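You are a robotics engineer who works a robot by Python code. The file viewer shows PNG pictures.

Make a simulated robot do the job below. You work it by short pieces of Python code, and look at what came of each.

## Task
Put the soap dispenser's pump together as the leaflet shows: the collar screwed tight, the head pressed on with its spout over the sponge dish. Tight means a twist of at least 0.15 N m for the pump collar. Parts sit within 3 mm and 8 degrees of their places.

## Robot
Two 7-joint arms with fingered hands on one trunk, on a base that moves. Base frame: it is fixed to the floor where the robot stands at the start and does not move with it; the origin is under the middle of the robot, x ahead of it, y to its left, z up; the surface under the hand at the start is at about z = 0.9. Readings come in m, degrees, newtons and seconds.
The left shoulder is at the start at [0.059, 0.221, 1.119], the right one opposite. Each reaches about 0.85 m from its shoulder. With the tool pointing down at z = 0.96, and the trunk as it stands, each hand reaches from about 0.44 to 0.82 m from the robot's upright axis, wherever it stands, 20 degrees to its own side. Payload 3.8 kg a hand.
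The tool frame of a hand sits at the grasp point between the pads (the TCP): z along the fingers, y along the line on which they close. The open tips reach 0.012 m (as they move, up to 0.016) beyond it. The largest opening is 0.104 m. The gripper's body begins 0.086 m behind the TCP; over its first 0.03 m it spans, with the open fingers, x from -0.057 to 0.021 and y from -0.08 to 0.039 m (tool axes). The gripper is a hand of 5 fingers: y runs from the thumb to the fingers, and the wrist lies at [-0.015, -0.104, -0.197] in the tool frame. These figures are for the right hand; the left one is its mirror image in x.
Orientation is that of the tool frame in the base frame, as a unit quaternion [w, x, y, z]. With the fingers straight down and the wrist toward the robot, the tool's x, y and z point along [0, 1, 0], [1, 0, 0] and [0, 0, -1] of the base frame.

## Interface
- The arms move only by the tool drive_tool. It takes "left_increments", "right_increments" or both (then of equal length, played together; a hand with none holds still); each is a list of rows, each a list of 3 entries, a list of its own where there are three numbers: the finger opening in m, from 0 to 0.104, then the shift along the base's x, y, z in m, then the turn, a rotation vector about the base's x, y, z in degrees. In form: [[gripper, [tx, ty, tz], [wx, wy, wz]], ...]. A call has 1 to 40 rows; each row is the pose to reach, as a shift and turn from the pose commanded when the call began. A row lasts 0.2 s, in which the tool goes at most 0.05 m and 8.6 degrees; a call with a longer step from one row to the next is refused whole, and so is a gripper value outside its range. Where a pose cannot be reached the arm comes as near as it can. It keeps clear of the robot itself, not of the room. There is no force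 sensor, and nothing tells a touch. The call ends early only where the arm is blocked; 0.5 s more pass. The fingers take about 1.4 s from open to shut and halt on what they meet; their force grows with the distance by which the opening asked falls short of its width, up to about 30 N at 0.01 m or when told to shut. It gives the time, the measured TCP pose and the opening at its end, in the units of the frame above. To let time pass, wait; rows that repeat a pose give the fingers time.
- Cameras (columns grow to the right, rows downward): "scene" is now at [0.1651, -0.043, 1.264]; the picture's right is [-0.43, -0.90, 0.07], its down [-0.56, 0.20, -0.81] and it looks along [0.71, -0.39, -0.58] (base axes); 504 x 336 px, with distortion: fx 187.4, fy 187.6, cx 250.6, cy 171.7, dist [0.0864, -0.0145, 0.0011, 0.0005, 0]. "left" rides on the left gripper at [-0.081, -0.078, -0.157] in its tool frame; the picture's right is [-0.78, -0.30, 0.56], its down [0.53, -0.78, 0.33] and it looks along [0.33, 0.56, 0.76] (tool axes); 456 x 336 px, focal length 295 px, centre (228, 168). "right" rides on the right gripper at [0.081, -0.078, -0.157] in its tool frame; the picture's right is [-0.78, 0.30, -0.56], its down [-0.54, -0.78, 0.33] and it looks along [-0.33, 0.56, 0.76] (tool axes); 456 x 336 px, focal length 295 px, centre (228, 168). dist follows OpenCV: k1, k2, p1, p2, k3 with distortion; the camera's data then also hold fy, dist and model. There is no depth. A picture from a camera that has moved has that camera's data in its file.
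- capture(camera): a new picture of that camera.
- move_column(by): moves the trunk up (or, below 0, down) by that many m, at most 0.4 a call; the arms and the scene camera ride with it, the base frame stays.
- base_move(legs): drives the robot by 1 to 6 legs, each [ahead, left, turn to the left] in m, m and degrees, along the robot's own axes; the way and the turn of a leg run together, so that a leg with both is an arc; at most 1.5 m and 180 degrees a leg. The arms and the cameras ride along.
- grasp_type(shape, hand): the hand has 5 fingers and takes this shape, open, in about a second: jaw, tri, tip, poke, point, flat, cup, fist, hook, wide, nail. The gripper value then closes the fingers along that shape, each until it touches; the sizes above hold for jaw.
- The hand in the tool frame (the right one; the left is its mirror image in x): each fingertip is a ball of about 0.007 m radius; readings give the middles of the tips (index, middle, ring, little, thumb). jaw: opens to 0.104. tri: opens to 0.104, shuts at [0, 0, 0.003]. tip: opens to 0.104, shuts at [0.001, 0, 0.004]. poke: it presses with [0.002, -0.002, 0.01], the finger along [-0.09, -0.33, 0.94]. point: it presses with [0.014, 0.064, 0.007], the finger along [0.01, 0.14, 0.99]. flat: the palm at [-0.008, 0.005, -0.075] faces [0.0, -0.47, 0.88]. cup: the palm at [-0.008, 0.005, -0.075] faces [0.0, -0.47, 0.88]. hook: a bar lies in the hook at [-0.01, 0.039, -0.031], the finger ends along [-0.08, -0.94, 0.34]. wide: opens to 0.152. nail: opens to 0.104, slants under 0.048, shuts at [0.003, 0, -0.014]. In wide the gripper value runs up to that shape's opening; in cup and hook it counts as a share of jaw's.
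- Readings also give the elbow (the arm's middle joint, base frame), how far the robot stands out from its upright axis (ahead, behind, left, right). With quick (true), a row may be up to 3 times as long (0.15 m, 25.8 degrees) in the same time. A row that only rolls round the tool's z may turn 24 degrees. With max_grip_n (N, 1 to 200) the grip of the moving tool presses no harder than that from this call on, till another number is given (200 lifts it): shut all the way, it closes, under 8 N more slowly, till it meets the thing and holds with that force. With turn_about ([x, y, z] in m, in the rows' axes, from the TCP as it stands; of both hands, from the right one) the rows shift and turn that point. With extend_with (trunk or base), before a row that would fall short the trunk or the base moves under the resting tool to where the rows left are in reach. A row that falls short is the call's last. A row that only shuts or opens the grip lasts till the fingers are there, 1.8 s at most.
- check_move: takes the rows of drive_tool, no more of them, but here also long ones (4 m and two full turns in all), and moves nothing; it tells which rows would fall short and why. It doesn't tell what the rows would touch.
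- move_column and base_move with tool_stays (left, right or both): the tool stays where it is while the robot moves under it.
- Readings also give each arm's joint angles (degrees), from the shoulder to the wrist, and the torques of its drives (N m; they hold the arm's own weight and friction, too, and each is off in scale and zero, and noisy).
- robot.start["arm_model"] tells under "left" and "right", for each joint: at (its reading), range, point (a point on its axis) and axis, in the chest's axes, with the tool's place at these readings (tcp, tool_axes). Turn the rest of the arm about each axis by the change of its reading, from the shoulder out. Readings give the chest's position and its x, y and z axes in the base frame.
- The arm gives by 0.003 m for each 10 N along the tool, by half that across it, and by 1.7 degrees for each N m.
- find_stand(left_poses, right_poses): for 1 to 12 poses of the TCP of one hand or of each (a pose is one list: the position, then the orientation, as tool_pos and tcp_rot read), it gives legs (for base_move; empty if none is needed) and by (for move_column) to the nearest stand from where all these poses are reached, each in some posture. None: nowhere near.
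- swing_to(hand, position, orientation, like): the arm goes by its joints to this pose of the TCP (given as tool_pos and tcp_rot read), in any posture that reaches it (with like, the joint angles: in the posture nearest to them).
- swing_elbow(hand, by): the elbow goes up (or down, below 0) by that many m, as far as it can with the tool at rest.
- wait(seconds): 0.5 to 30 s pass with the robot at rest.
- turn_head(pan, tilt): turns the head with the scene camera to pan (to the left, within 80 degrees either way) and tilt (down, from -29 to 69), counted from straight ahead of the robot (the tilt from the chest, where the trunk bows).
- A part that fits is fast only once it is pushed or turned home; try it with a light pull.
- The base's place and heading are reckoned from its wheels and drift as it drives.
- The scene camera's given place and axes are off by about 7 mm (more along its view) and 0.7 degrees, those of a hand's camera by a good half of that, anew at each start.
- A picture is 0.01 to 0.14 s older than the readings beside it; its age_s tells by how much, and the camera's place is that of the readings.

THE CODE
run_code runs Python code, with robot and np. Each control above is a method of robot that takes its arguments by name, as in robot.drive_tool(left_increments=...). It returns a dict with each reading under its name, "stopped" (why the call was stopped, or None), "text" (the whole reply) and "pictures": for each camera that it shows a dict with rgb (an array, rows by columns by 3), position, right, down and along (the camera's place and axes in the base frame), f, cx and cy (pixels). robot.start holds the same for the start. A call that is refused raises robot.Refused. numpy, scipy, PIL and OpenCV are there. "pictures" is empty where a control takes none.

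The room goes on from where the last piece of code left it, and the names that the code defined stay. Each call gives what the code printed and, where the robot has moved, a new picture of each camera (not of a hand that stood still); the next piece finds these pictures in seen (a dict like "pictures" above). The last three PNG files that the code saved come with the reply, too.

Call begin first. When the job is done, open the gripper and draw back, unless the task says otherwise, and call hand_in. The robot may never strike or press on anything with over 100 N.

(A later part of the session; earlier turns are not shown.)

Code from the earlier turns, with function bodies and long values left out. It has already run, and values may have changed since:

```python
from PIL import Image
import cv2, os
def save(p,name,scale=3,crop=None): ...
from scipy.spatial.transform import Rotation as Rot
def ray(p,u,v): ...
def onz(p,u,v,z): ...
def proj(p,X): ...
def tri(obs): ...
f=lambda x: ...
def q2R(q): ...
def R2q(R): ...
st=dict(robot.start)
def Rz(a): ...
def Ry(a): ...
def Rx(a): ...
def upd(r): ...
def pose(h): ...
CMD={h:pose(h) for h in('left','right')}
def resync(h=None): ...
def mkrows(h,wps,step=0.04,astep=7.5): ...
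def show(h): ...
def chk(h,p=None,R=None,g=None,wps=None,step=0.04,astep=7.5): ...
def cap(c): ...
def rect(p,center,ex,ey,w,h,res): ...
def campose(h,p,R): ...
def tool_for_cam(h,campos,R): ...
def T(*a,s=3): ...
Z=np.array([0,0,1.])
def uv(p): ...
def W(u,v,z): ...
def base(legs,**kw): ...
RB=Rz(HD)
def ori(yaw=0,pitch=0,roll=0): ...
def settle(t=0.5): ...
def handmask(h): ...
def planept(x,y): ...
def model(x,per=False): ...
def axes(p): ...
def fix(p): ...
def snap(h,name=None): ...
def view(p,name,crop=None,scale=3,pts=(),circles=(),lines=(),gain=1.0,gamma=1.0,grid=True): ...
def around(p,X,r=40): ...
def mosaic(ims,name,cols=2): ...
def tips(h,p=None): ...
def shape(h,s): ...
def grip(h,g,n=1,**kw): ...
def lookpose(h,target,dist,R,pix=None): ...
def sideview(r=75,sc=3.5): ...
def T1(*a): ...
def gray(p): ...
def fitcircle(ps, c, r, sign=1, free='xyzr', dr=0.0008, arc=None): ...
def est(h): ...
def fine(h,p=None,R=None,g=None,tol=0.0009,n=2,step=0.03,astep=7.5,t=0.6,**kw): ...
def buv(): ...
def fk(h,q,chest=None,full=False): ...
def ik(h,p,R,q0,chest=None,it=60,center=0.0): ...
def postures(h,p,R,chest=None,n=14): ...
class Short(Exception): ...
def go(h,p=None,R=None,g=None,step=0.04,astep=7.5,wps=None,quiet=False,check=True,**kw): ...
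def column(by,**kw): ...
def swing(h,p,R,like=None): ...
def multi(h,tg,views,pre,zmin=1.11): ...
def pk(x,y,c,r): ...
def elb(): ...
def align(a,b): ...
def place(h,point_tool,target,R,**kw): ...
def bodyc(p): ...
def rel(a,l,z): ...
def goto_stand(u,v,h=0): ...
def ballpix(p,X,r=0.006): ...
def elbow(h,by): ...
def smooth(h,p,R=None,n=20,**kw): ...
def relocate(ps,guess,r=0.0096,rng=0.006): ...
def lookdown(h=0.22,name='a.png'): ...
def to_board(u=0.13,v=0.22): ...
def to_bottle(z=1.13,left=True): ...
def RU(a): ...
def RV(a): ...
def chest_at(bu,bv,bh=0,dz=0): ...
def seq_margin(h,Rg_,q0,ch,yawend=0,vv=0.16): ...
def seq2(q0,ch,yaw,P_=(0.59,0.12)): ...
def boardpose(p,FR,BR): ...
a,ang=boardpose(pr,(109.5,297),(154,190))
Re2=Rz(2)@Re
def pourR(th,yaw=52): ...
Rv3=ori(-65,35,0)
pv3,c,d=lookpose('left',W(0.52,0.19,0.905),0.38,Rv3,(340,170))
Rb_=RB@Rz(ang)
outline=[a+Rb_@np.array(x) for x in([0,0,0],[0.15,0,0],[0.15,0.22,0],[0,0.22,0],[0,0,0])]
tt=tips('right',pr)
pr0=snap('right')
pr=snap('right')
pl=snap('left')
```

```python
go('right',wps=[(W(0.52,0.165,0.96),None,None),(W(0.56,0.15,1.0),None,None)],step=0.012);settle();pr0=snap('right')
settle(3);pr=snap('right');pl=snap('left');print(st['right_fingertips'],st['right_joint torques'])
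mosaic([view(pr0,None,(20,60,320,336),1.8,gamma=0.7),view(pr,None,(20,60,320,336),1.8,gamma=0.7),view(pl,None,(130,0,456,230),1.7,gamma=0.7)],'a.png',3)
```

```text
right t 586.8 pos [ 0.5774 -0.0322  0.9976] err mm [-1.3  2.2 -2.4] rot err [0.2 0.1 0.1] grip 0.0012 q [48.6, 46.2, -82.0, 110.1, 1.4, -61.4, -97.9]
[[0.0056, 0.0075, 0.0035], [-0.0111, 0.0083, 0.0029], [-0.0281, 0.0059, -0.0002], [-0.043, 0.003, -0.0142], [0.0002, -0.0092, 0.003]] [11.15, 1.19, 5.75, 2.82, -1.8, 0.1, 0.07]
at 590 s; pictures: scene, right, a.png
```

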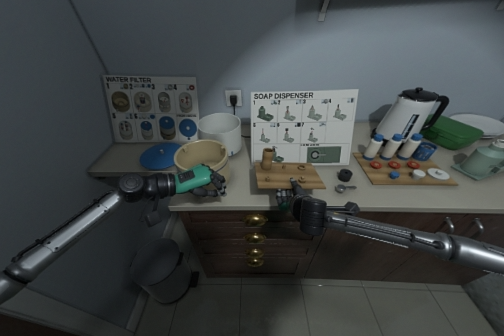

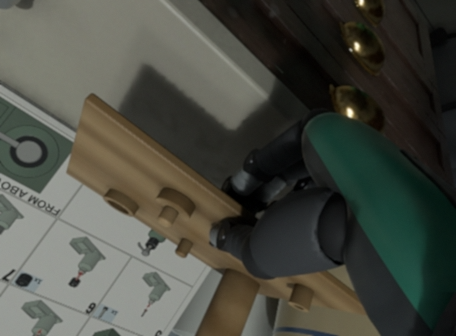

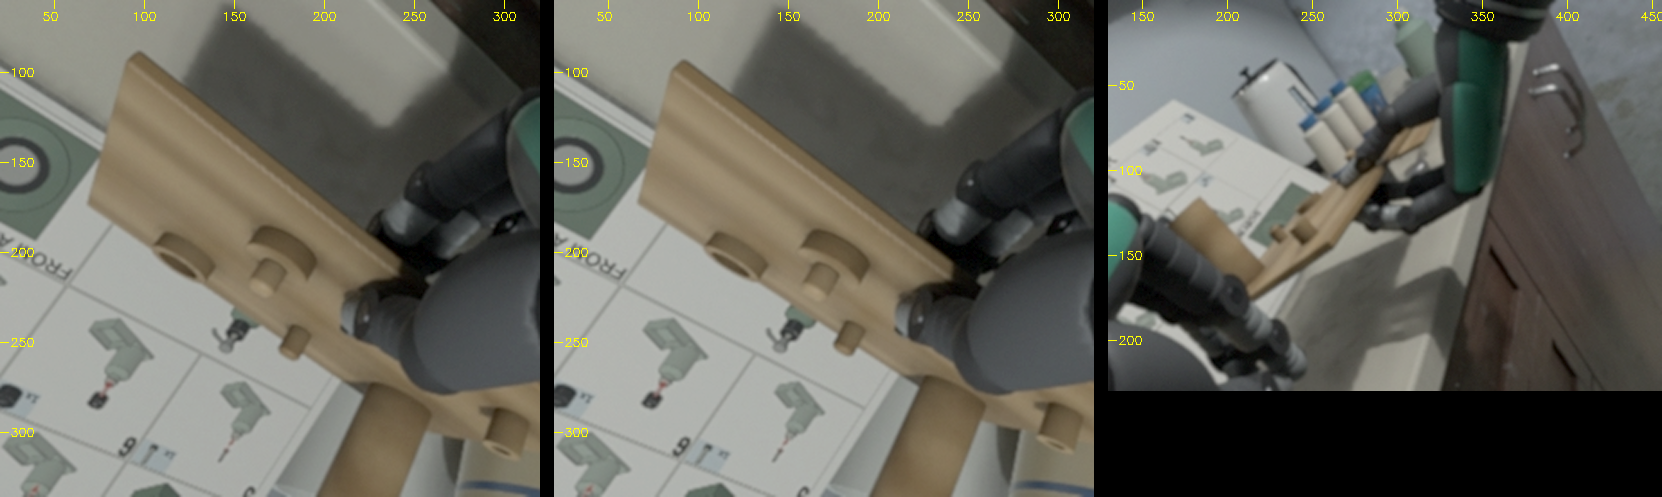

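```python
def track(p0,p1,u,v,hw=10,sr=14):
    g0,g1=gray(p0).astype(np.float32),gray(p1).astype(np.float32);u,v=int(u),int(v)
    c=cv2.matchTemplate(g1[v-hw-sr:v+hw+sr+1,u-hw-sr:u+hw+sr+1],g0[v-hw:v+hw+1,u-hw:u+hw+1],cv2.TM_CCOEFF_NORMED);_,mx,_,(px,py)=cv2.minMaxLoc(c)
    if not(0<px<2*sr and 0<py<2*sr): return None
    dx=0.5*(c[py,px-1]-c[py,px+1])/(c[py,px-1]-2*mx+c[py,px+1]);dy=0.5*(c[py-1,px]-c[py+1,px])/(c[py-1,px]-2*mx+c[py+1,px])
    return np.round([px-sr+dx,py-sr+dy],2)
seq=[pr0,pr]
for i in range(3): settle(2);seq.append(snap('right'))
for p in seq[1:]: print([track(pr0,p,*x) for x in((96,96),(172,207),(120,202),(300,298))])
print(st['right_fingertips'])
```

```text
[array([-4.7 ,  4.66], dtype=float32), array([-0.97,  2.32], dtype=float32), array([-0.22,  0.09], dtype=float32), array([-0.04, -2.96], dtype=float32)]
[array([-4.71,  4.67], dtype=float32), array([-0.99,  2.33], dtype=float32), array([-0.24,  0.11], dtype=float32), array([-0.04, -2.96], dtype=float32)]
[array([-4.7 ,  4.66], dtype=float32), array([-0.98,  2.34], dtype=float32), array([-0.22,  0.1 ], dtype=float32), array([-0.06, -2.97], dtype=float32)]
[array([-4.7 ,  4.66], dtype=float32), array([-1.  ,  2.34], dtype=float32), array([-0.2 ,  0.07], dtype=float32), array([-0.06, -2.96], dtype=float32)]
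[[0.0056, 0.0075, 0.0035], [-0.0111, 0.0083, 0.0029], [-0.0281, 0.0059, -0.0002], [-0.043, 0.003, -0.0142], [0.0002, -0.0092, 0.003]]
at 596 s; pictures: scene
```

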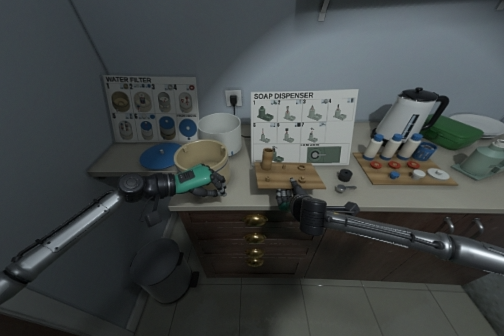

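```python
YAW=50
go('right',wps=[(W(0.58,0.13,1.06),pourR(10,25),None),(W(0.615,0.09,1.08),pourR(40,YAW),None),(W(0.615,0.09,1.08),pourR(80,YAW),None)],step=0.012,astep=4);settle()
Rv4=ori(-25,45,0);pv4,c,d=lookpose('left',W(0.63,0.19,0.96),0.34,Rv4,(335,160));print(uv(pv4),uv(c),uv(d),chk('left',pv4,Rv4))
pl=snap('left');pr=snap('right');print(st['right_fingertips'])
mosaic([view(pr,None,None,1.7,gamma=0.7),view(pl,None,None,1.7,gamma=0.7)],'a.png')
```

```text
right t 602.2 pos [ 0.6107 -0.1085  1.0771] err mm [-1.3  0.2 -2.9] rot err [0.1 0.1 0.2] grip 0.0007 q [46.6, 59.9, -77.1, 98.3, -53.4, -29.9, -137.8]
[0.5195 0.3189 1.0139] [0.3332 0.3145 1.0696] [ 0.8729 -0.3662 -0.3223] every row is in reach
[[0.0056, 0.0075, 0.0035], [-0.0104, 0.0081, 0.004], [-0.0274, 0.0066, 0.0], [-0.0431, 0.0037, -0.0115], [0.0002, -0.0092, 0.003]]
at 603 s; pictures: scene, right, a.png
```

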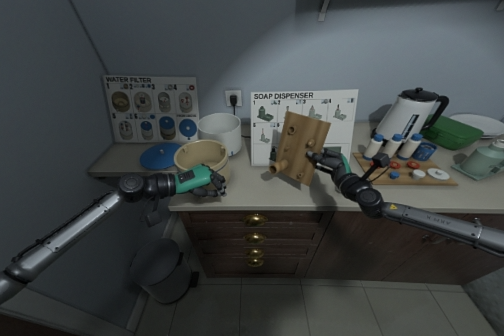

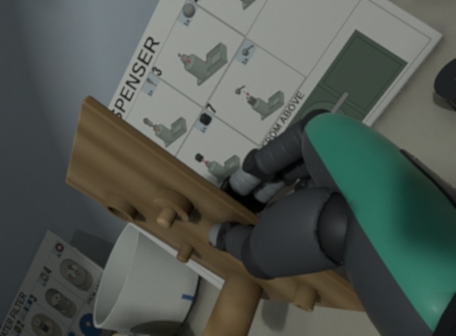

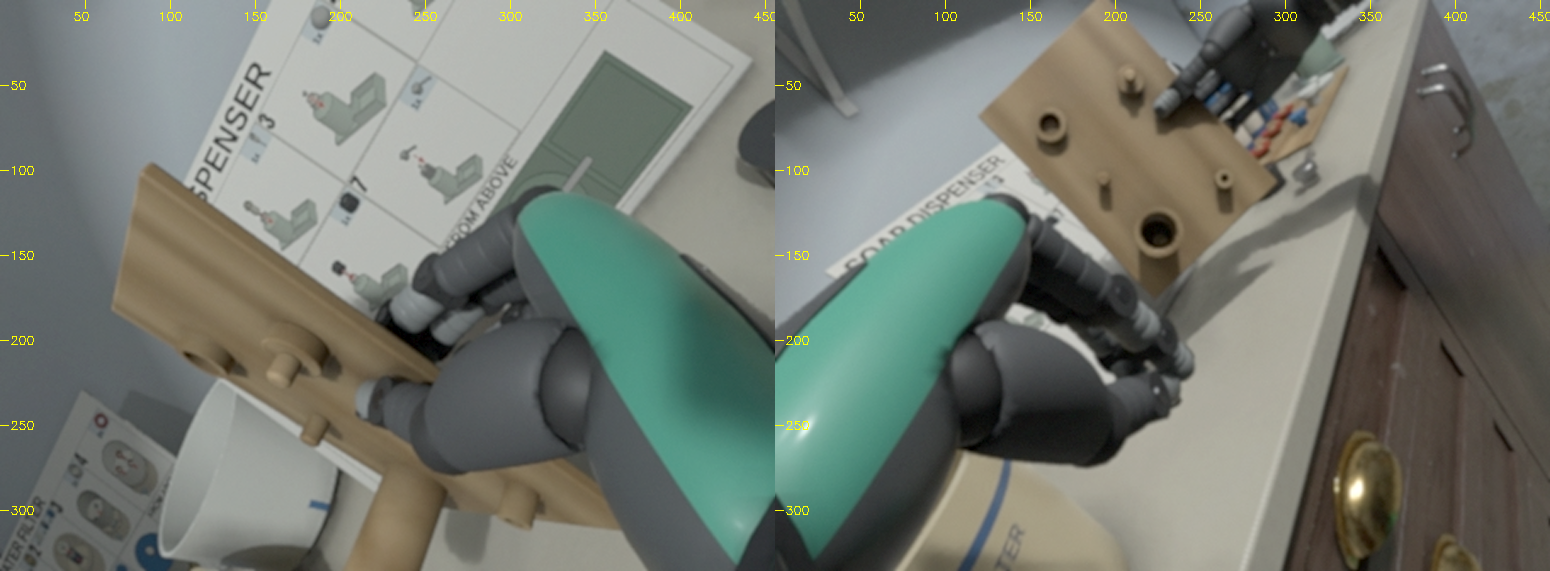

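```python
plA=pl
go('left',pv4,Rv4);settle();plB=snap('left');prB=snap('right')
mosaic([view(plA,None,(110,0,310,190),4,gamma=0.7),view(plB,None,(200,0,400,190),4,gamma=0.7)],'a.png')
```

```text
left t 604.9 pos [0.5924 0.1393 1.0154] err mm [-1.2  0.7  1.5] rot err [-0.  -0.2  0.1] grip 0.0001 q [-8.5, 5.2, -18.3, 113.0, 15.1, -21.2, -12.9]
at 605 s; pictures: scene, left, a.png
```

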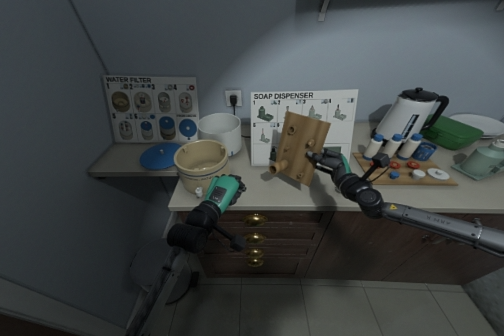

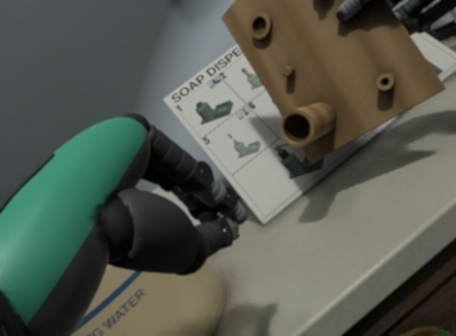

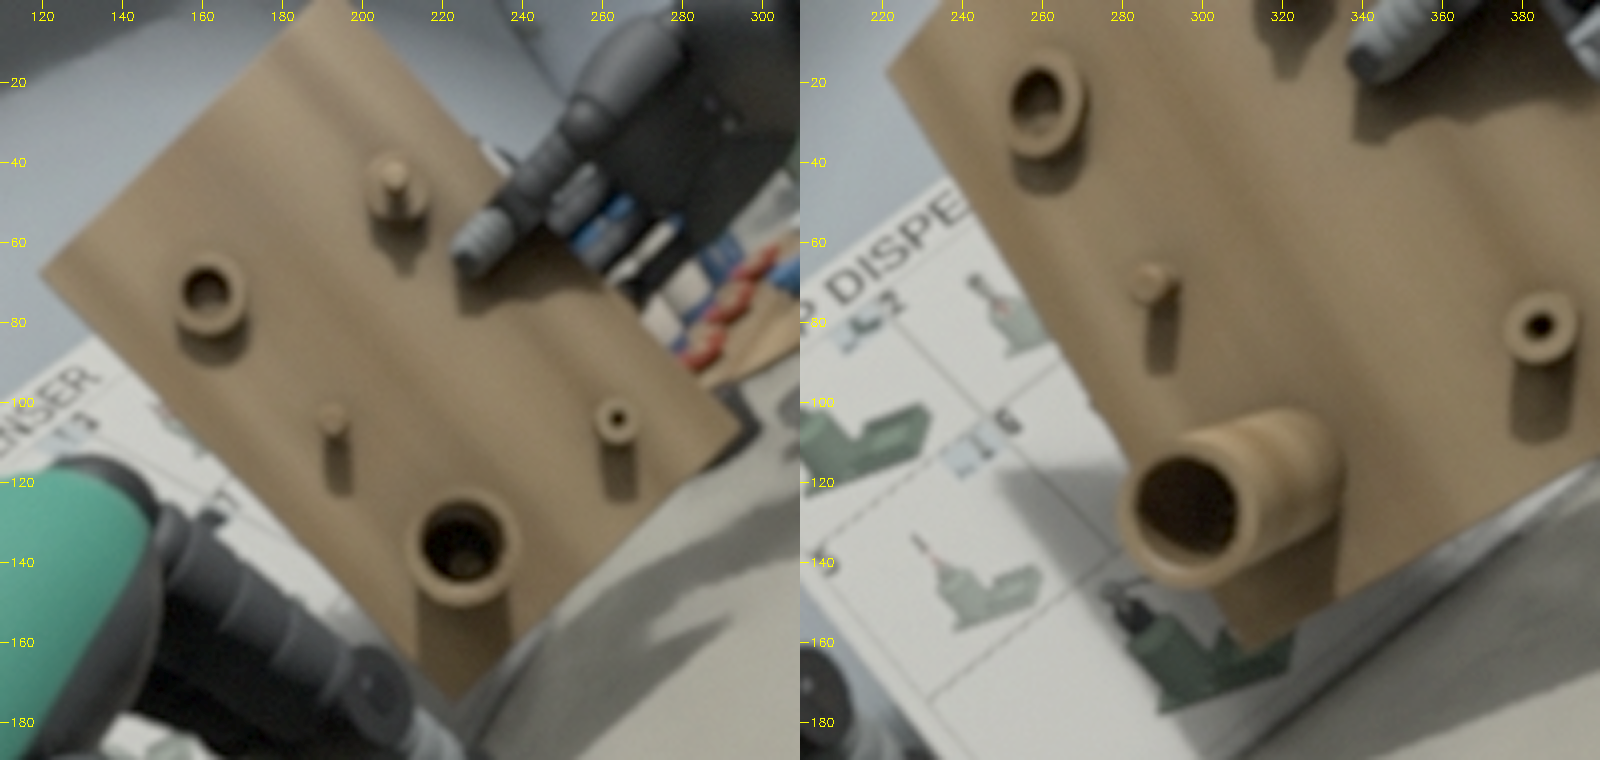

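```python
pts={}
for n,o in dict(mouth=[(plA,225.2,135.6),(plB,296.2,125.7)],BL=[(plA,222.8,175.5),(plB,312.3,163.3)],BR=[(plA,119,67.8),(plB,220.8,17.5),(prB,66,180)],FL=[(plA,295,105),(plB,444,87)],tee=[(plA,263.8,104),(plB,384.3,81)],ring=[(plA,161,72.2),(plB,258.5,25.2)]).items():
    pts[n],e=T1(*o);print(n,uv(pts[n]),e)
nrm=np.cross(pts['BR']-pts['BL'],pts['FL']-pts['BL']);nrm/=np.linalg.norm(nrm)
if np.dot(nrm,pts['mouth']-pts['BL'])<0: nrm=-nrm
print('normal',uv(nrm),'elev',np.degrees(np.arcsin(nrm[2])),'mouth h',np.dot(nrm,pts['mouth']-pts['BL']))
print('len',np.linalg.norm(pts['BR']-pts['BL']),np.linalg.norm(pts['FL']-pts['BL']))
BT={k:prB['tR'].T@(v-prB['tp']) for k,v in pts.items()};BN=prB['tR'].T@nrm;print(BT,BN)
```

```text
mouth [0.604  0.2081 1.0187] [0.0012, 0.0012]
BL [0.6729 0.1927 0.9587] [0.0009, 0.0009]
BR [0.7172 0.1642 1.1724] [0.0003, 0.0005, 0.0002]
FL [0.5639 0.0895 0.9706] [0.0, 0.0]
tee [0.5888 0.1165 1.0032] [0.0001, 0.0001]
ring [0.6729 0.1491 1.1291] [0.0003, 0.0003]
normal [-0.6555  0.7188  0.2317] elev 13.39798867380033 mouth h 0.07017160757653025
len 0.22006567402816407 0.15062384175379678
{'mouth': array([-0.0735, -0.0711,  0.0845]), 'BL': array([-0.1213,  0.0014,  0.1169]), 'BR': array([0.0983, 0.0145, 0.1236]), 'FL': array([-0.1126, -0.0178, -0.0322]), 'tee': array([-0.0802, -0.0219,  0.0045]), 'ring': array([ 0.0514, -0.0017,  0.0836])} [ 0.0551 -0.9899  0.1306]
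at 605 s; pictures: none, as the robot has not moved
```

```python
Hd=RB@Rz(130)@np.array([1,0,0.])   # horizontal direction in which the tube points
def boardR(e):
    n=Hd*np.cos(np.radians(e))+Z*np.sin(np.radians(e));w=np.cross(Hd,Z)  # w: along the lower edge, away from the hand
    ed=BT['BL']-BT['FL'];ed-=BN*np.dot(ed,BN);ed/=np.linalg.norm(ed)
    return np.stack([n,w,np.cross(n,w)],1)@np.stack([BN,ed,np.cross(BN,ed)],1).T
def boardpose_for(e,gap,mxy=(0.635,0.17),lipgap=None):
    R=boardR(e);n=R@BN
    low=min((R@BT[k])[2]-0.006*n[2] *(1 if n[2]>0 else 0) for k in('BL','FL'));lip=(R@BT['mouth'])[2]-0.018*np.cos(np.radians(e))
    z=max(0.9+gap-low,0.9+(gap if lipgap is None else lipgap)-lip)
    p=W(*mxy,0)-(R@BT['mouth'])*[1,1,0]+Z*z
    return p,R,(round(low+z-0.9,4),round(lip+z-0.9,4))
for e in(0,-10,-15,-20,-30,-40,-48):
    p,R,g=boardpose_for(e,0.006,lipgap=0.008);q,er,m,el=ik('right',p,R,st['right_joint angles'],center=0.1);print(e,uv(p),g,q.round(),round(m),'wrist',uv(p+R@[-0.015,-0.104,-0.197]))
print(chk('right',wps=[boardpose_for(e,0.006,lipgap=0.008)[:2]+(None,) for e in(0,-15,-30,-48)]))
p,R,g=boardpose_for(0,0.012)
go('right',p,R,step=0.01,astep=3);settle()
def boardview(name='a.png',crop=None,sc=5):
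    pl=snap('left');pr=snap('right');Wp={k:pr['tp']+pr['tR']@v for k,v in BT.items()};n=pr['tR']@BN
    print('mouth',uv(Wp['mouth']),'BL',uv(Wp['BL']),'FL',uv(Wp['FL']),'elev',np.degrees(np.arcsin(n[2])).round(1))
    im=view(pl,None,crop or (250,60,456,240),sc,circles=[(Wp['mouth'],0.0137,n),(Wp['tee'],0.008,n)],lines=[[Wp['BR'],Wp['BL'],Wp['FL']]],gamma=0.7)
    if name: Image.fromarray(im).save(name)
    return pl,pr,im
pl,pr,_=boardview()
```

```text
0 [0.6244 0.06   1.021 ] (np.float64(0.006), np.float64(0.0295)) [  38.   50.  -74.   78.  -86.  -40. -119.] 53 wrist [ 0.4164 -0.0148  0.9898]
-10 [0.6154 0.0707 1.0205] (np.float64(0.006), np.float64(0.017)) [  37.   49.  -75.   77.  -92.  -46. -124.] 48 wrist [ 0.4116 -0.0092  0.9765]
-15 [0.6105 0.0766 1.0189] (np.float64(0.006), np.float64(0.0106)) [  37.   48.  -75.   76.  -94.  -48. -126.] 46 wrist [ 0.4093 -0.0064  0.969 ]
-20 [0.6052 0.0829 1.0204] (np.float64(0.0099), np.float64(0.008)) [  37.   47.  -76.   76.  -97.  -51. -129.] 43 wrist [ 0.407  -0.0037  0.965 ]
-30 [0.5941 0.0961 1.0259] (np.float64(0.0227), np.float64(0.008)) [  36.   47.  -76.   76. -101.  -54. -136.] 36 wrist [0.4027 0.0015 0.9607]
-40 [0.5824 0.1101 1.0278] (np.float64(0.0351), np.float64(0.008)) [  35.   46.  -76.   76. -106.  -58. -142.] 30 wrist [0.3988 0.0062 0.9548]
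-48 [0.5728 0.1215 1.0267] (np.float64(0.0444), np.float64(0.008)) [  35.   46.  -76.   75. -111.  -60. -147.] 25 wrist [0.396  0.0095 0.9491]
every row is in reach
right t 607.2 pos [ 0.6111 -0.139   1.0246] err mm [-0.3  1.1 -2.4] rot err [ 0.2  0.1 -0.1] grip 0.0007 q [41.0, 51.2, -78.0, 80.1, -82.8, -41.5, -120.0]
mouth [0.6343 0.1712 0.9524] BL [0.713  0.1458 0.9105] FL [0.5973 0.0493 0.9105] elev 0.3
at 608 s; pictures: scene, right, a.png
```

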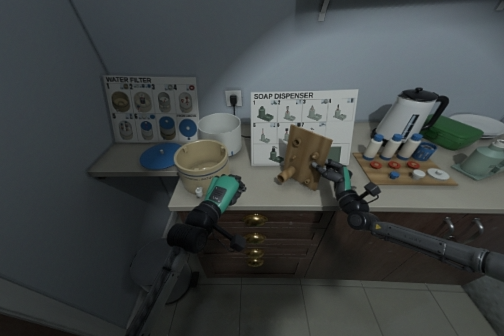

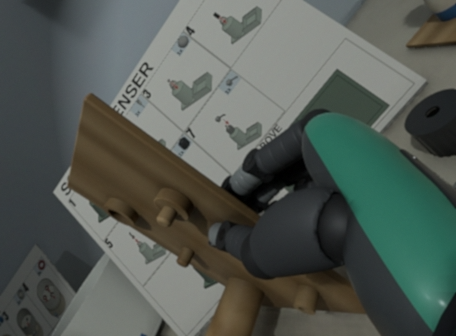

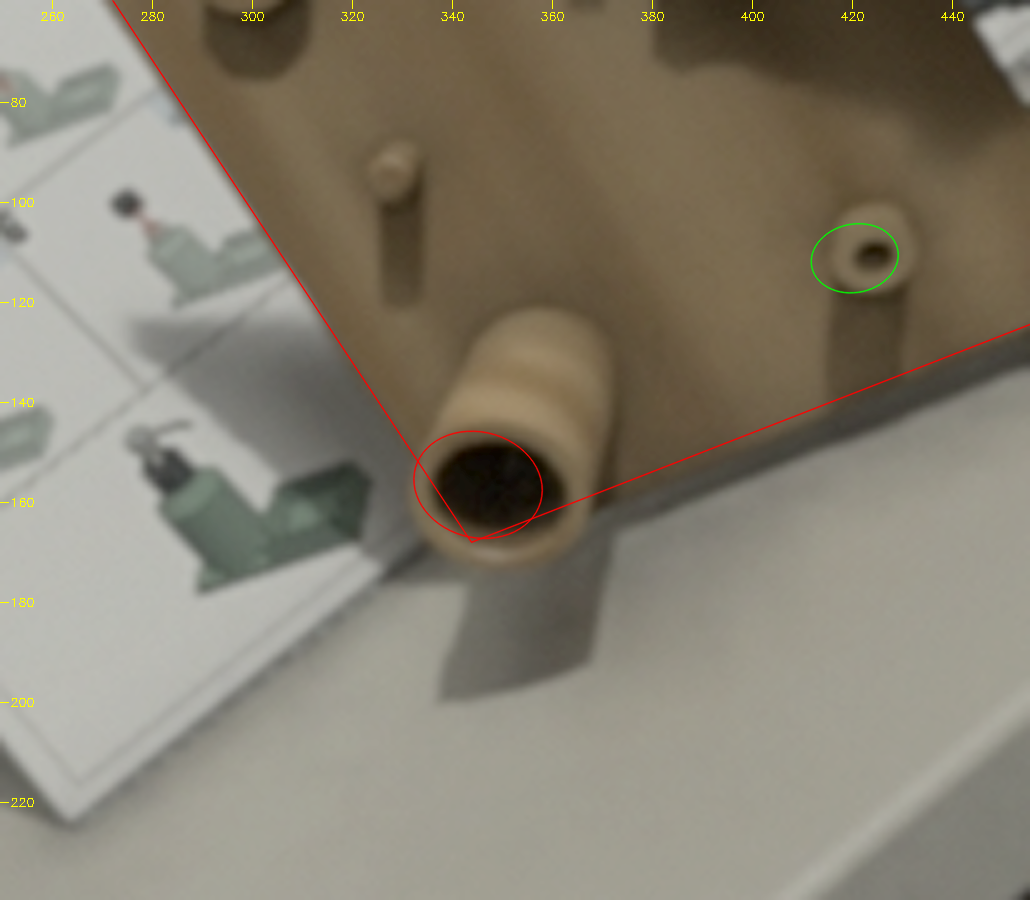

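```python
def tipto(es,gap=0.005,lipgap=0.008,**kw):
    go('right',wps=[boardpose_for(e,gap,lipgap=lipgap)[:2]+(None,) for e in es],step=0.01,astep=4,**kw);settle(0.8)
tipto([-4,-8,-12,-16,-20],gap=0.006,lipgap=0.009)
pl,pr,_=boardview(crop=(280,100,420,230),sc=7)
```

```text
right t 609.2 pos [ 0.5999 -0.111   1.0209] err mm [-0.6  1.4 -0.5] rot err [ 0.3  0.1 -0.1] grip 0.0008 q [39.5, 48.0, -80.0, 76.4, -93.6, -52.2, -130.1]
mouth [0.6335 0.1707 0.9255] BL [0.7188 0.1377 0.91  ] FL [0.6033 0.0409 0.9101] elev -19.7
at 610 s; pictures: scene, right, a.png
```

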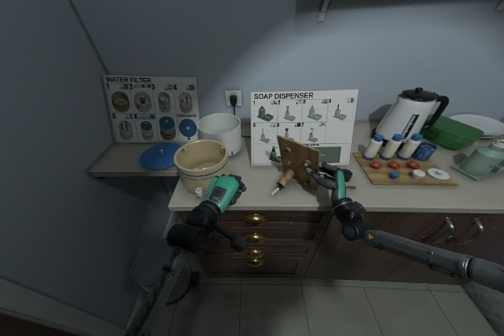

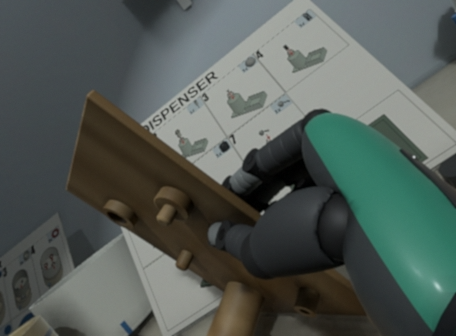

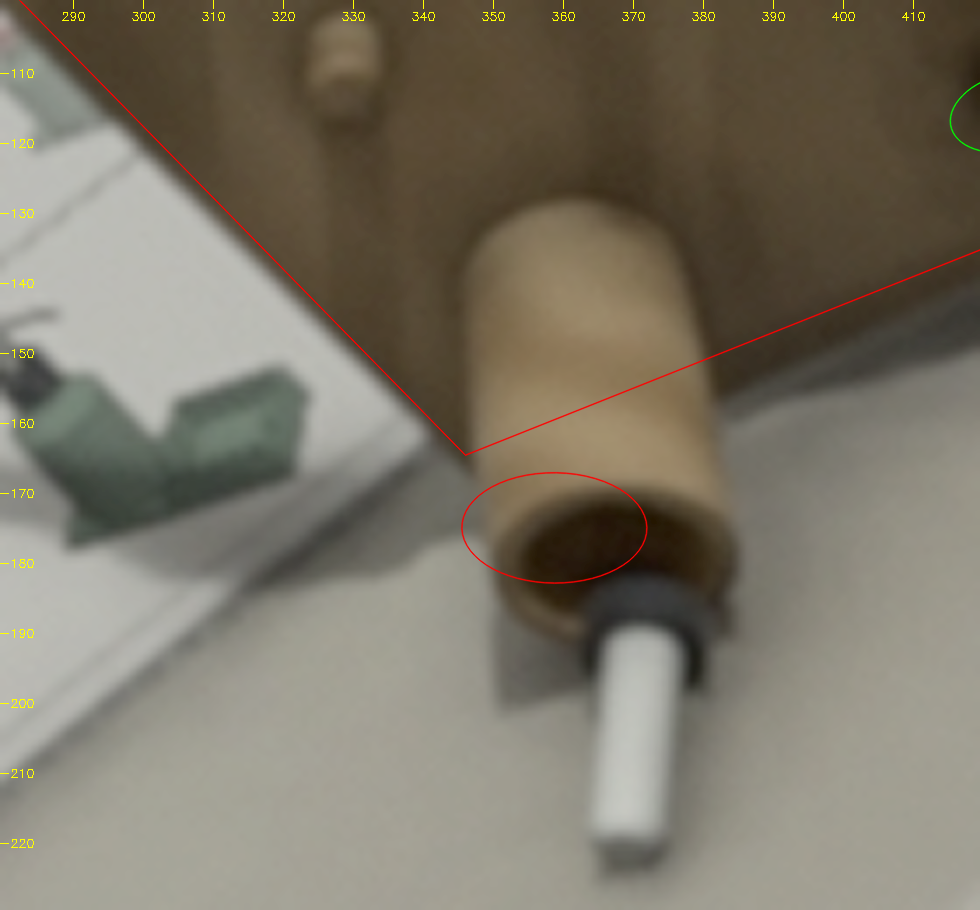

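```python
settle(1);pl1=snap('left')
go('right',CMD['right'][0]-Hd*0.012+Z*0.004,step=0.003);settle(1);pl2=snap('left')
mosaic([view(p,None,(310,130,430,250),4.5,gamma=0.7) for p in(pl,pl1,pl2)],'a.png',3)
```

```text
right t 612.3 pos [ 0.6049 -0.1231  1.0242] err mm [ 0.   0.5 -1.2] rot err [ 0.2  0.3 -0.1] grip 0.0004 q [40.5, 48.1, -79.9, 74.8, -94.4, -51.4, -127.8]
at 613 s; pictures: scene, right, a.png
```

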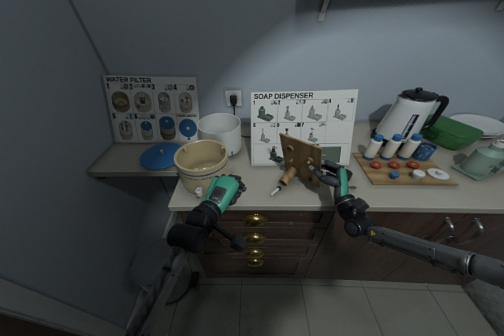

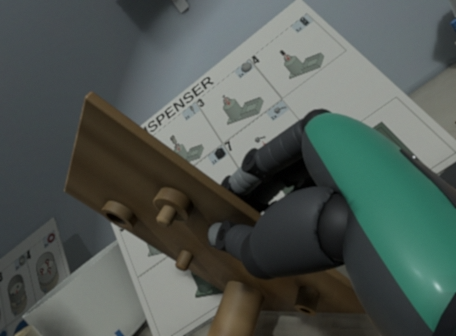

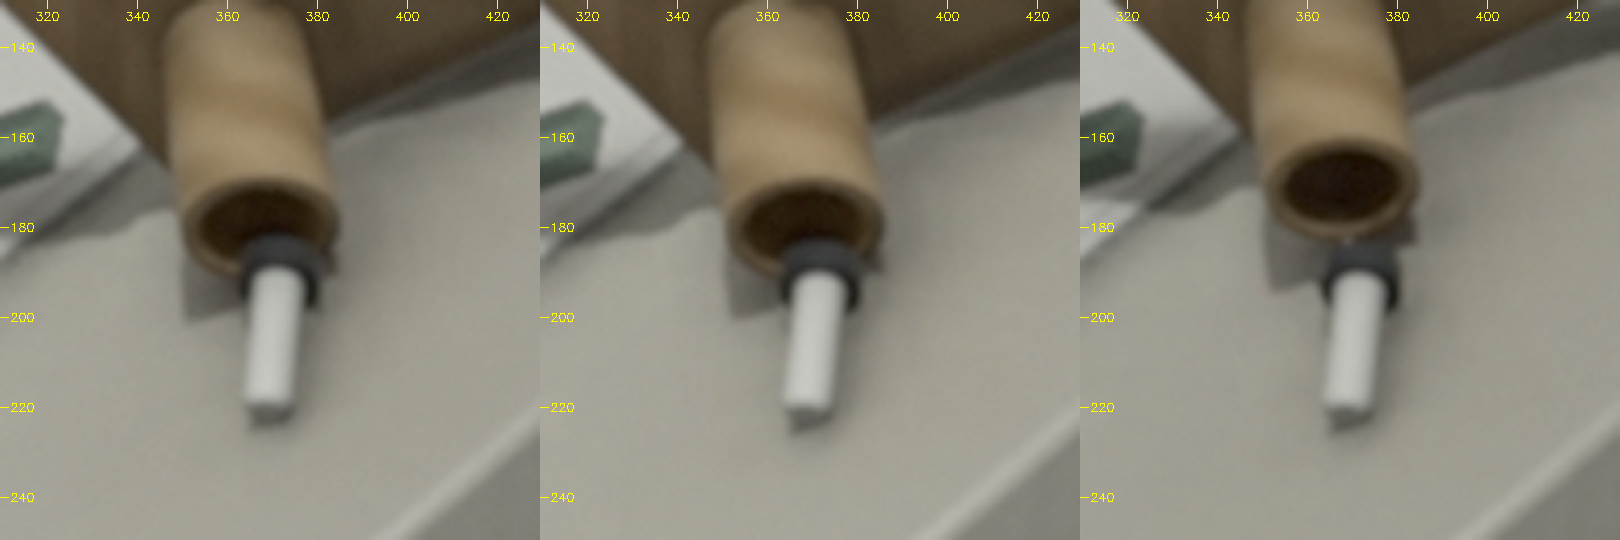

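```python
p,R,_=boardpose_for(0,0.06,mxy=(0.65,0.14))
go('right',wps=[(CMD['right'][0]+Z*0.02,None,None),(p,R,None),(W(0.615,0.06,1.10),pourR(40,YAW),None),(W(0.56,-0.02,1.10),pourR(0,0),None)],step=0.015,astep=4);settle()
pl=snap('left','pist1')
tipP=onz(pl,368,221,0.9045);seal=onz(pl,371.5,190,0.909);print(uv(tipP),uv(seal),np.linalg.norm(tipP-seal))
def lean(R,a): # lean>0: wrist moves to the tool's +x side
    return R@Rot.from_euler('y',-a,degrees=True).as_matrix()
Rp=lean(ori(40),30);print(uv(Rp[:,2]))
for q,m,el in postures('left',W(0.6,0.205,0.912),Rp)[:3]: print('pick',q.round(),round(m),uv(el))
for yaw in(20,0,-30,-60,-90):
    for q,m,el in postures('left',W(0.62,0.33,0.94),lean(ori(yaw),-65),n=8)[:2]: print('stand',yaw,q.round(),round(m),uv(el))
print(st['left_joint angles'])
```

```text
right t 621.2 pos [ 0.5255 -0.1927  1.0983] err mm [ 0.4  3.  -1.7] rot err [ 0.3 -0.1  0.2] grip 0.0 q [71.5, 77.4, -92.2, 120.9, 22.7, -44.6, -106.3]
[0.5873 0.2105 0.9045] [0.6199 0.1743 0.909 ] 0.04896467580538255
[ 0.3214 -0.383  -0.866 ]
pick [ 38.  -4. -56.  62. -13. -66. 111.] 19 [0.2314 0.4686 1.1108]
pick [  74.   -1. -114.   62. -148.   61.  -33.] 16 [0.3174 0.4803 1.2344]
stand -30 [ 44.  -0. -71.  57. -31. -73.  22.] 23 [0.2495 0.4841 1.1247]
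stand -30 [ 37.  -4. -59.  57. -43. -69.  17.] 19 [0.227  0.4711 1.1066]
stand -60 [ 41.  21. -74.  81. -28. -47.  13.] 44 [0.2332 0.5933 1.1203]
stand -60 [ 27.  14. -53.  81. -33. -41.  -4.] 37 [0.1879 0.5653 1.0796]
stand -90 [ 43.  34. -74.  82. -14.  -9.  -4.] 57 [0.2266 0.6528 1.146 ]
stand -90 [ 23.  22. -41.  82.  48. -17. -93.] 45 [0.1694 0.6052 1.0804]
[-8.5, 5.2, -18.3, 113.0, 15.1, -21.2, -12.9]
at 622 s; pictures: scene, right
```

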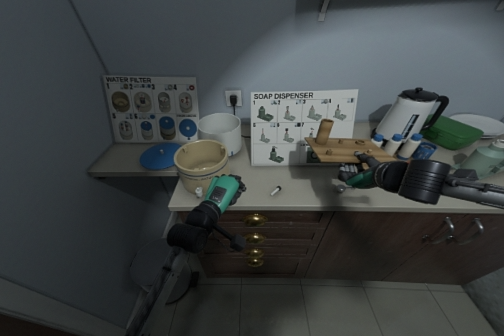

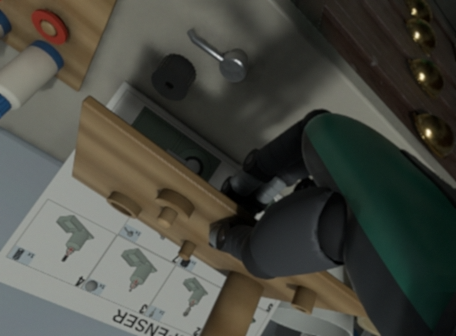

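```python
go('right',W(0.54,-0.10,1.12),step=0.02)
mid=0.5*(tipP+seal)
go('left',W(0.55,0.30,1.05),ori(0,15));settle();PP=[snap('left')]
grip('left',0.028)
Rp=ori(42)
go('left',wps=[(W(0.58,0.24,1.02),ori(25,0),None),(mid*[1,1,0]+Z*0.96,Rp,None)]);settle();PP.append(snap('left'))
mosaic([view(p,None,around(p,mid,45),8,pts=[tipP,seal],gamma=0.7) for p in PP],'a.png')
```

```text
right t 623.0 pos [ 0.4794 -0.2643  1.118 ] err mm [-1.4  1.  -2. ] rot err [ 0.1 -0.2  0.4] grip 0.0 q [71.9, 90.5, -90.6, 120.3, 33.7, -33.3, -119.4]
left t 626.3 pos [0.6183 0.1103 1.0517] err mm [ 1.7 -0.8  1.7] rot err [-0.2  0.  -0.1] grip 0.0001 q [30.9, 11.5, -44.2, 105.0, -7.5, -82.0, 46.6]
left grip 0.0287 [[-0.0078, 0.0208, 0.0043], [0.0097, 0.0214, 0.0039], [0.0253, -0.007, -0.0552], [0.036, -0.0082, -0.0618], [-0.0012, -0.022, 0.0034]] None
Traceback (most recent call last):
  File "code108", line 7, in <module>
    go('left',wps=[(W(0.58,0.24,1.02),ori(25,0),None),(mid*[1,1,0]+Z*0.96,Rp,None)]);settle();PP.append(snap('left'))
    ~~^^^^^^^^^^^^^^^^^^^^^^^^^^^^^^^^^^^^^^^^^^^^^^^^^^^^^^^^^^^^^^^^^^^^^^^^^^^^^^
  File "code34", line 41, in go
    if 'every row' not in t: raise Short(t)
                             ^^^^^^^^^^^^^^
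Short: left hand would fall short: row 7 (row 7: joint 2 at its end (1 is at the shoulder); short by 0.017 m and 4.0 degrees; the last pose is in reach with the trunk moved by -0.05 m; with extend_with the robot looks for a place from which the rows are in reach)
at 628 s; pictures: scene, right, left
```

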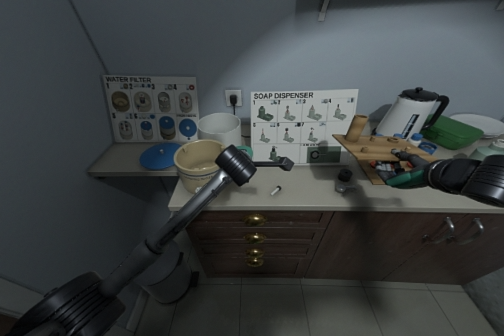

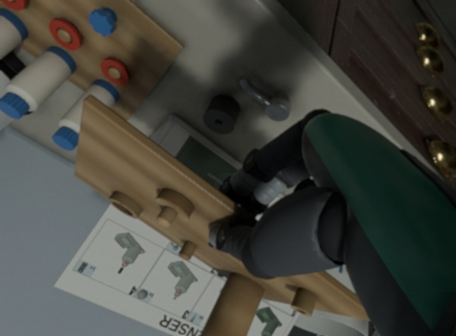

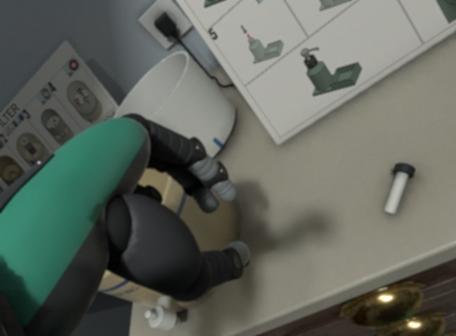

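```python
go('left',W(0.53,0.33,1.14),ori(0,15),quiet=True)
go('right',W(0.54,-0.02,1.15),step=0.02,quiet=True)
base([[0.04,-0.12,0]]);column(-0.05)
print(uv(pose('left')[0]),uv(pose('right')[0]))
go('left',W(0.55,0.30,1.05),ori(0,15));settle();PP=[snap('left')]
print(chk('left',wps=[(W(0.58,0.24,1.02),ori(25,0),None),(mid*[1,1,0]+Z*0.96,Rp,None),(mid*[1,1,0]+Z*0.91,Rp,None)]))
go('left',wps=[(W(0.58,0.24,1.02),ori(25,0),None),(mid*[1,1,0]+Z*0.96,Rp,None)]);settle();PP.append(snap('left'))
mosaic([view(p,None,around(p,mid,45),8,pts=[tipP,seal],gamma=0.7) for p in PP],'a.png')
```

```text
base [0.1158, 0.1505, -19.5] [0.556, 0.382, 0.335, 0.575]
chest [0.0961, 0.1542, 1.2781] [0.9428, -0.3317, -0.0319] [-0.349, 0.108]
[0.5688 0.2099 1.0928] [ 0.5757 -0.1417  1.1001]
left t 634.8 pos [0.6203 0.111  1.0486] err mm [ 3.7 -0.1 -1.4] rot err [-0.2  0.  -0.3] grip 0.0283 q [17.8, 18.0, -22.3, 126.8, 0.1, -87.2, 28.9]
every row is in reach
left t 637.2 pos [ 0.635  -0.0084  0.9601] err mm [ 1.5 -0.5  0.1] rot err [0.4 0.2 0.2] grip 0.0283 q [43.3, -3.1, -43.6, 77.5, -11.7, -105.6, 77.5]
at 638 s; pictures: scene, right, left, a.png
```

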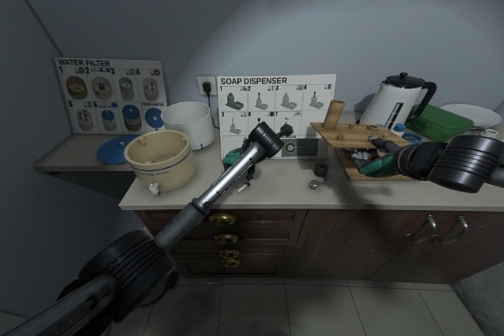

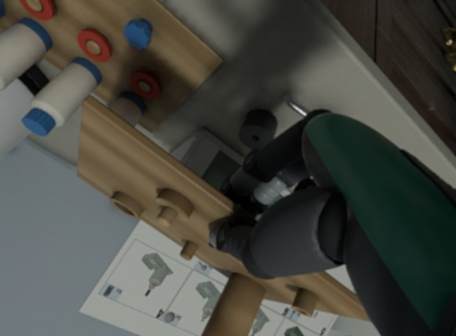

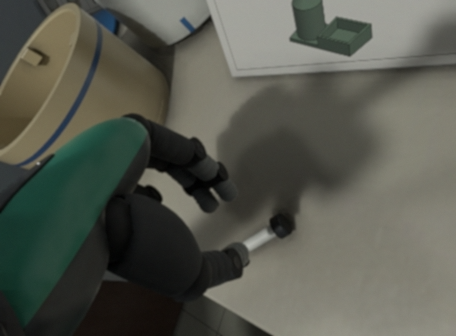

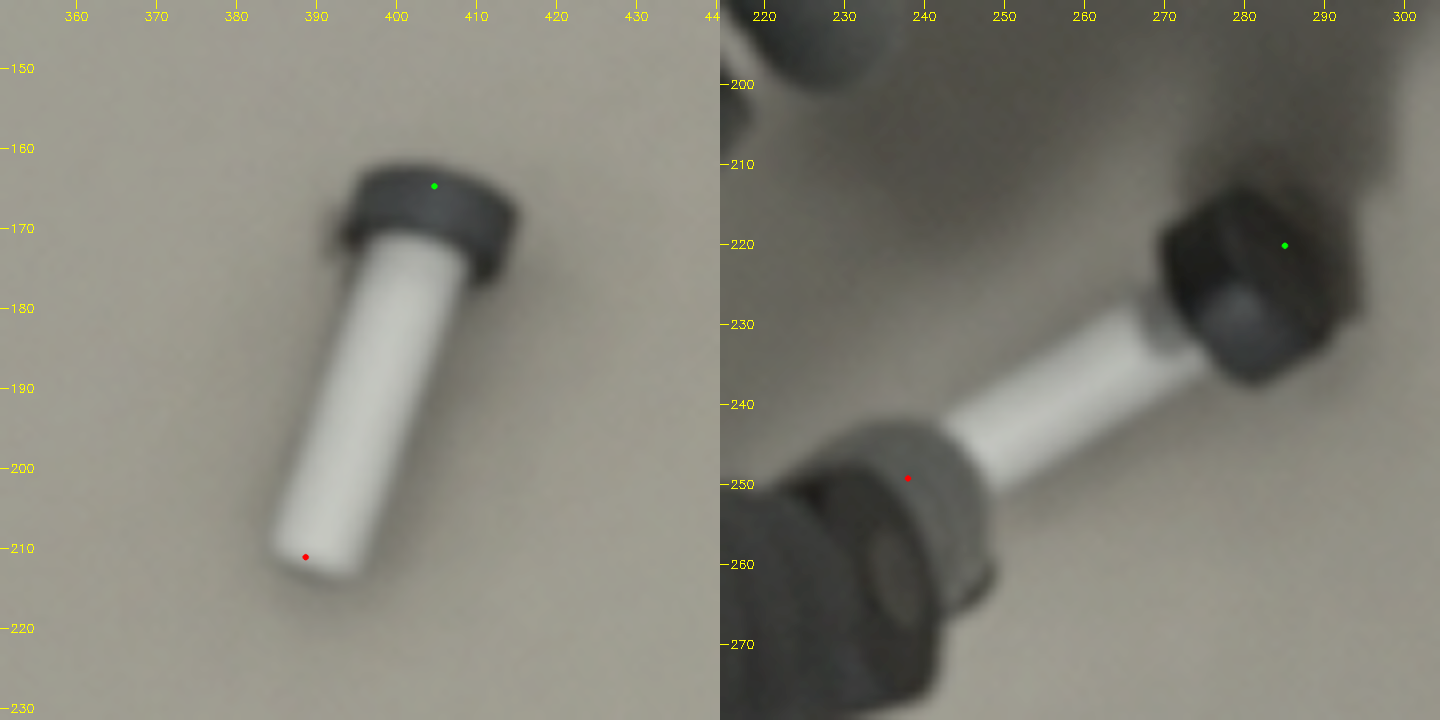

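```python
sc_,e=T1((PP[0],404.2,169.3),(PP[1],281.3,225.3));print(uv(sc_),e)
sc_=0.5*(onz(PP[0],404.2,169.3,0.909)+onz(PP[1],281.3,225.3,0.909));tipP=onz(PP[0],389.8,212,0.9047)
axp=(tipP-sc_);print(uv(sc_),uv(tipP),np.linalg.norm(axp));axp/=np.linalg.norm(axp)
d2=onz(PP[1],246,246.5,0.9055)-onz(PP[1],281.3,225.3,0.909);print(np.degrees(np.arctan2(uv(axp)[1],uv(axp)[0])),np.degrees(np.arctan2(uv(d2)[1],uv(d2)[0])))
yawp=np.degrees(np.arctan2(uv(axp)[1],uv(axp)[0]))-90
Rp=lean(ori(yawp),4)
gp=sc_+axp*0.026;print(uv(gp))
p=fine('left',gp*[1,1,0]+Z*0.920,Rp,step=0.01)
view(p,'a.png',(180,170,300,280),8,circles=[(t,0.007,'v') for t in np.array(tips('left',p))[[0,1,4]]]+[(sc_,0.009,axp),(gp,0.0047,axp)],gamma=0.6)
```

```text
[0.6159 0.177  0.9083] [0.0005, 0.0005]
[0.6157 0.1768 0.909 ] [0.5859 0.2102 0.9047] 0.04489059175675101
131.73037816000124 131.47617271576888
[0.5984 0.1961 0.9065]
left t 642.1 at [0.5981 0.1948 0.9201] err [-0.3 -1.3  0.1] [-0.  -0.1 -0.1] grip 0.0283 q [36.8, -0.1, -44.0, 80.9, -13.0, -98.6, 81.3]
at 642 s; pictures: scene, right, left, a.png
```

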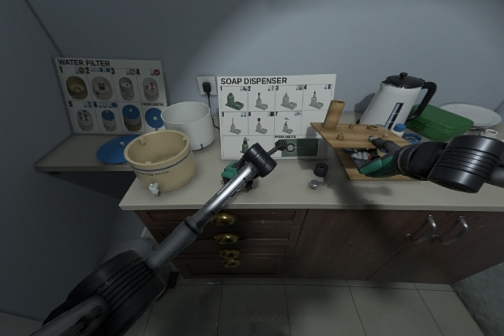

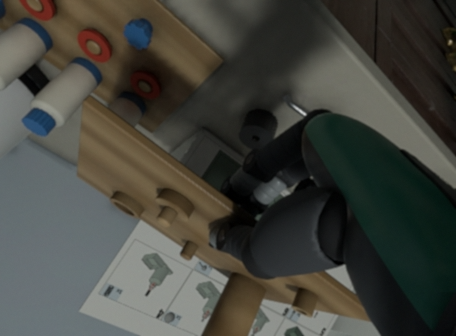

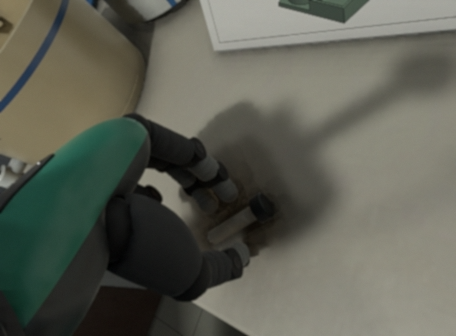

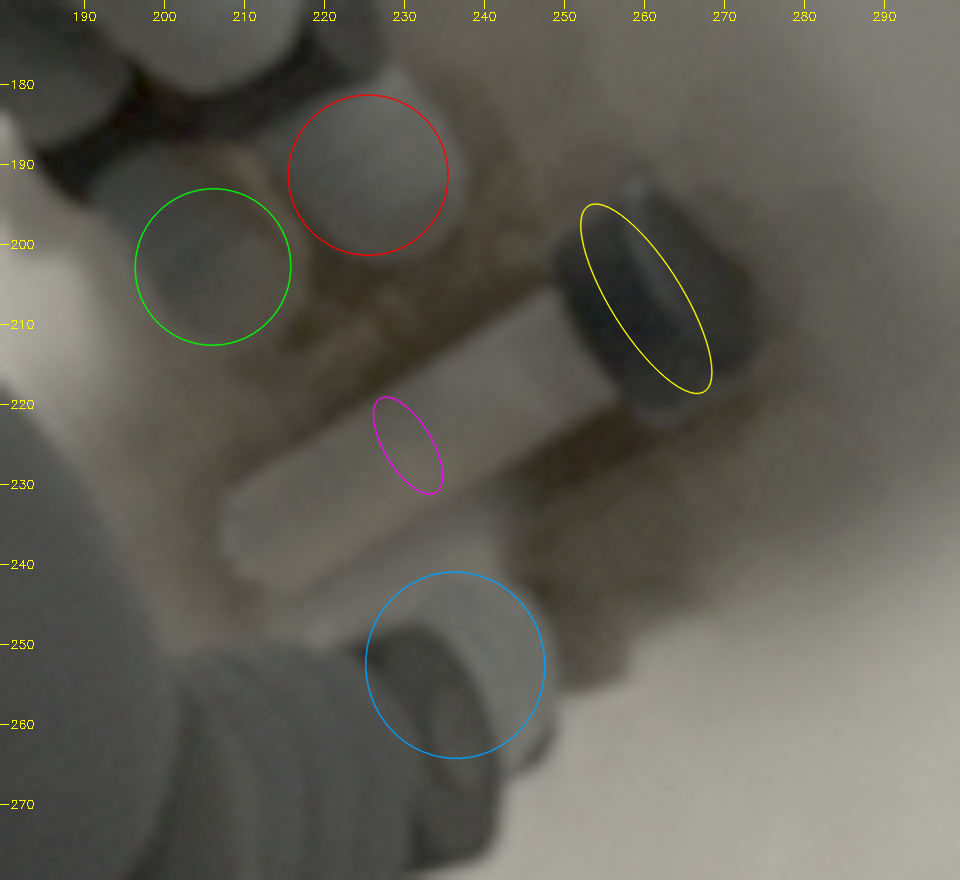

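```python
grip('left',0.02,2)
p=fine('left',gp*[1,1,0]+Z*0.9108,Rp,step=0.003,n=1);print(st['left_fingertips'],[round(t[2],4) for t in tips('left',p)])
grip('left',0.0,1,max_grip_n=5);settle();p1=snap('left')
go('left',CMD['left'][0]+Z*0.012,step=0.003);settle();p2=snap('left');print(st['left_fingertips'])
settle(3);p3=snap('left');print(st['left_fingertips'])
mosaic([view(p,None,(185,175,285,275),5,gamma=0.55) for p in(p1,p2,p3)],'a.png',3)
```

```text
left grip 0.0182 [[-0.0081, 0.0167, 0.0043], [0.009, 0.0171, 0.0039], [0.0253, -0.007, -0.0552], [0.036, -0.0082, -0.0618], [0.0, -0.0185, 0.0026]] None
left t 645.9 at [0.5977 0.1967 0.9118] err [-0.7  0.6  1. ] [-0.1 -0.2 -0. ] grip 0.0184 q [37.0, 0.4, -45.0, 80.0, -12.3, -97.7, 82.4]
[[-0.0095, 0.0173, 0.0046], [0.0087, 0.0162, 0.0032], [0.0253, -0.007, -0.0552], [0.036, -0.0082, -0.0618], [0.0002, -0.0183, 0.0037]] [np.float64(0.9079), np.float64(0.908), np.float64(0.965), np.float64(0.9708), np.float64(0.908)]
left grip 0.0019 [[-0.0097, 0.0086, 0.0052], [0.0089, 0.0105, 0.0036], [0.0253, -0.007, -0.0552], [0.036, -0.0082, -0.0618], [-0.0004, -0.0121, 0.0034]] None
left t 648.5 pos [ 0.6306 -0.003   0.9214] err mm [ 0.9 -0.2 -1.4] rot err [ 0.1 -0.2 -0.2] grip 0.0041 q [37.4, 0.4, -44.6, 81.0, -12.1, -99.0, 81.7]
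[[-0.0095, 0.0089, 0.0048], [0.0085, 0.0105, 0.0025], [0.0255, -0.0054, -0.0644], [0.0372, -0.0058, -0.0694], [0.0002, -0.0115, 0.0031]]
[[-0.0095, 0.0088, 0.0042], [0.0086, 0.0101, 0.0028], [0.0255, -0.0054, -0.0644], [0.0372, -0.0058, -0.0694], [-0.001, -0.0113, 0.003]]
at 652 s; pictures: scene, left, a.png
```

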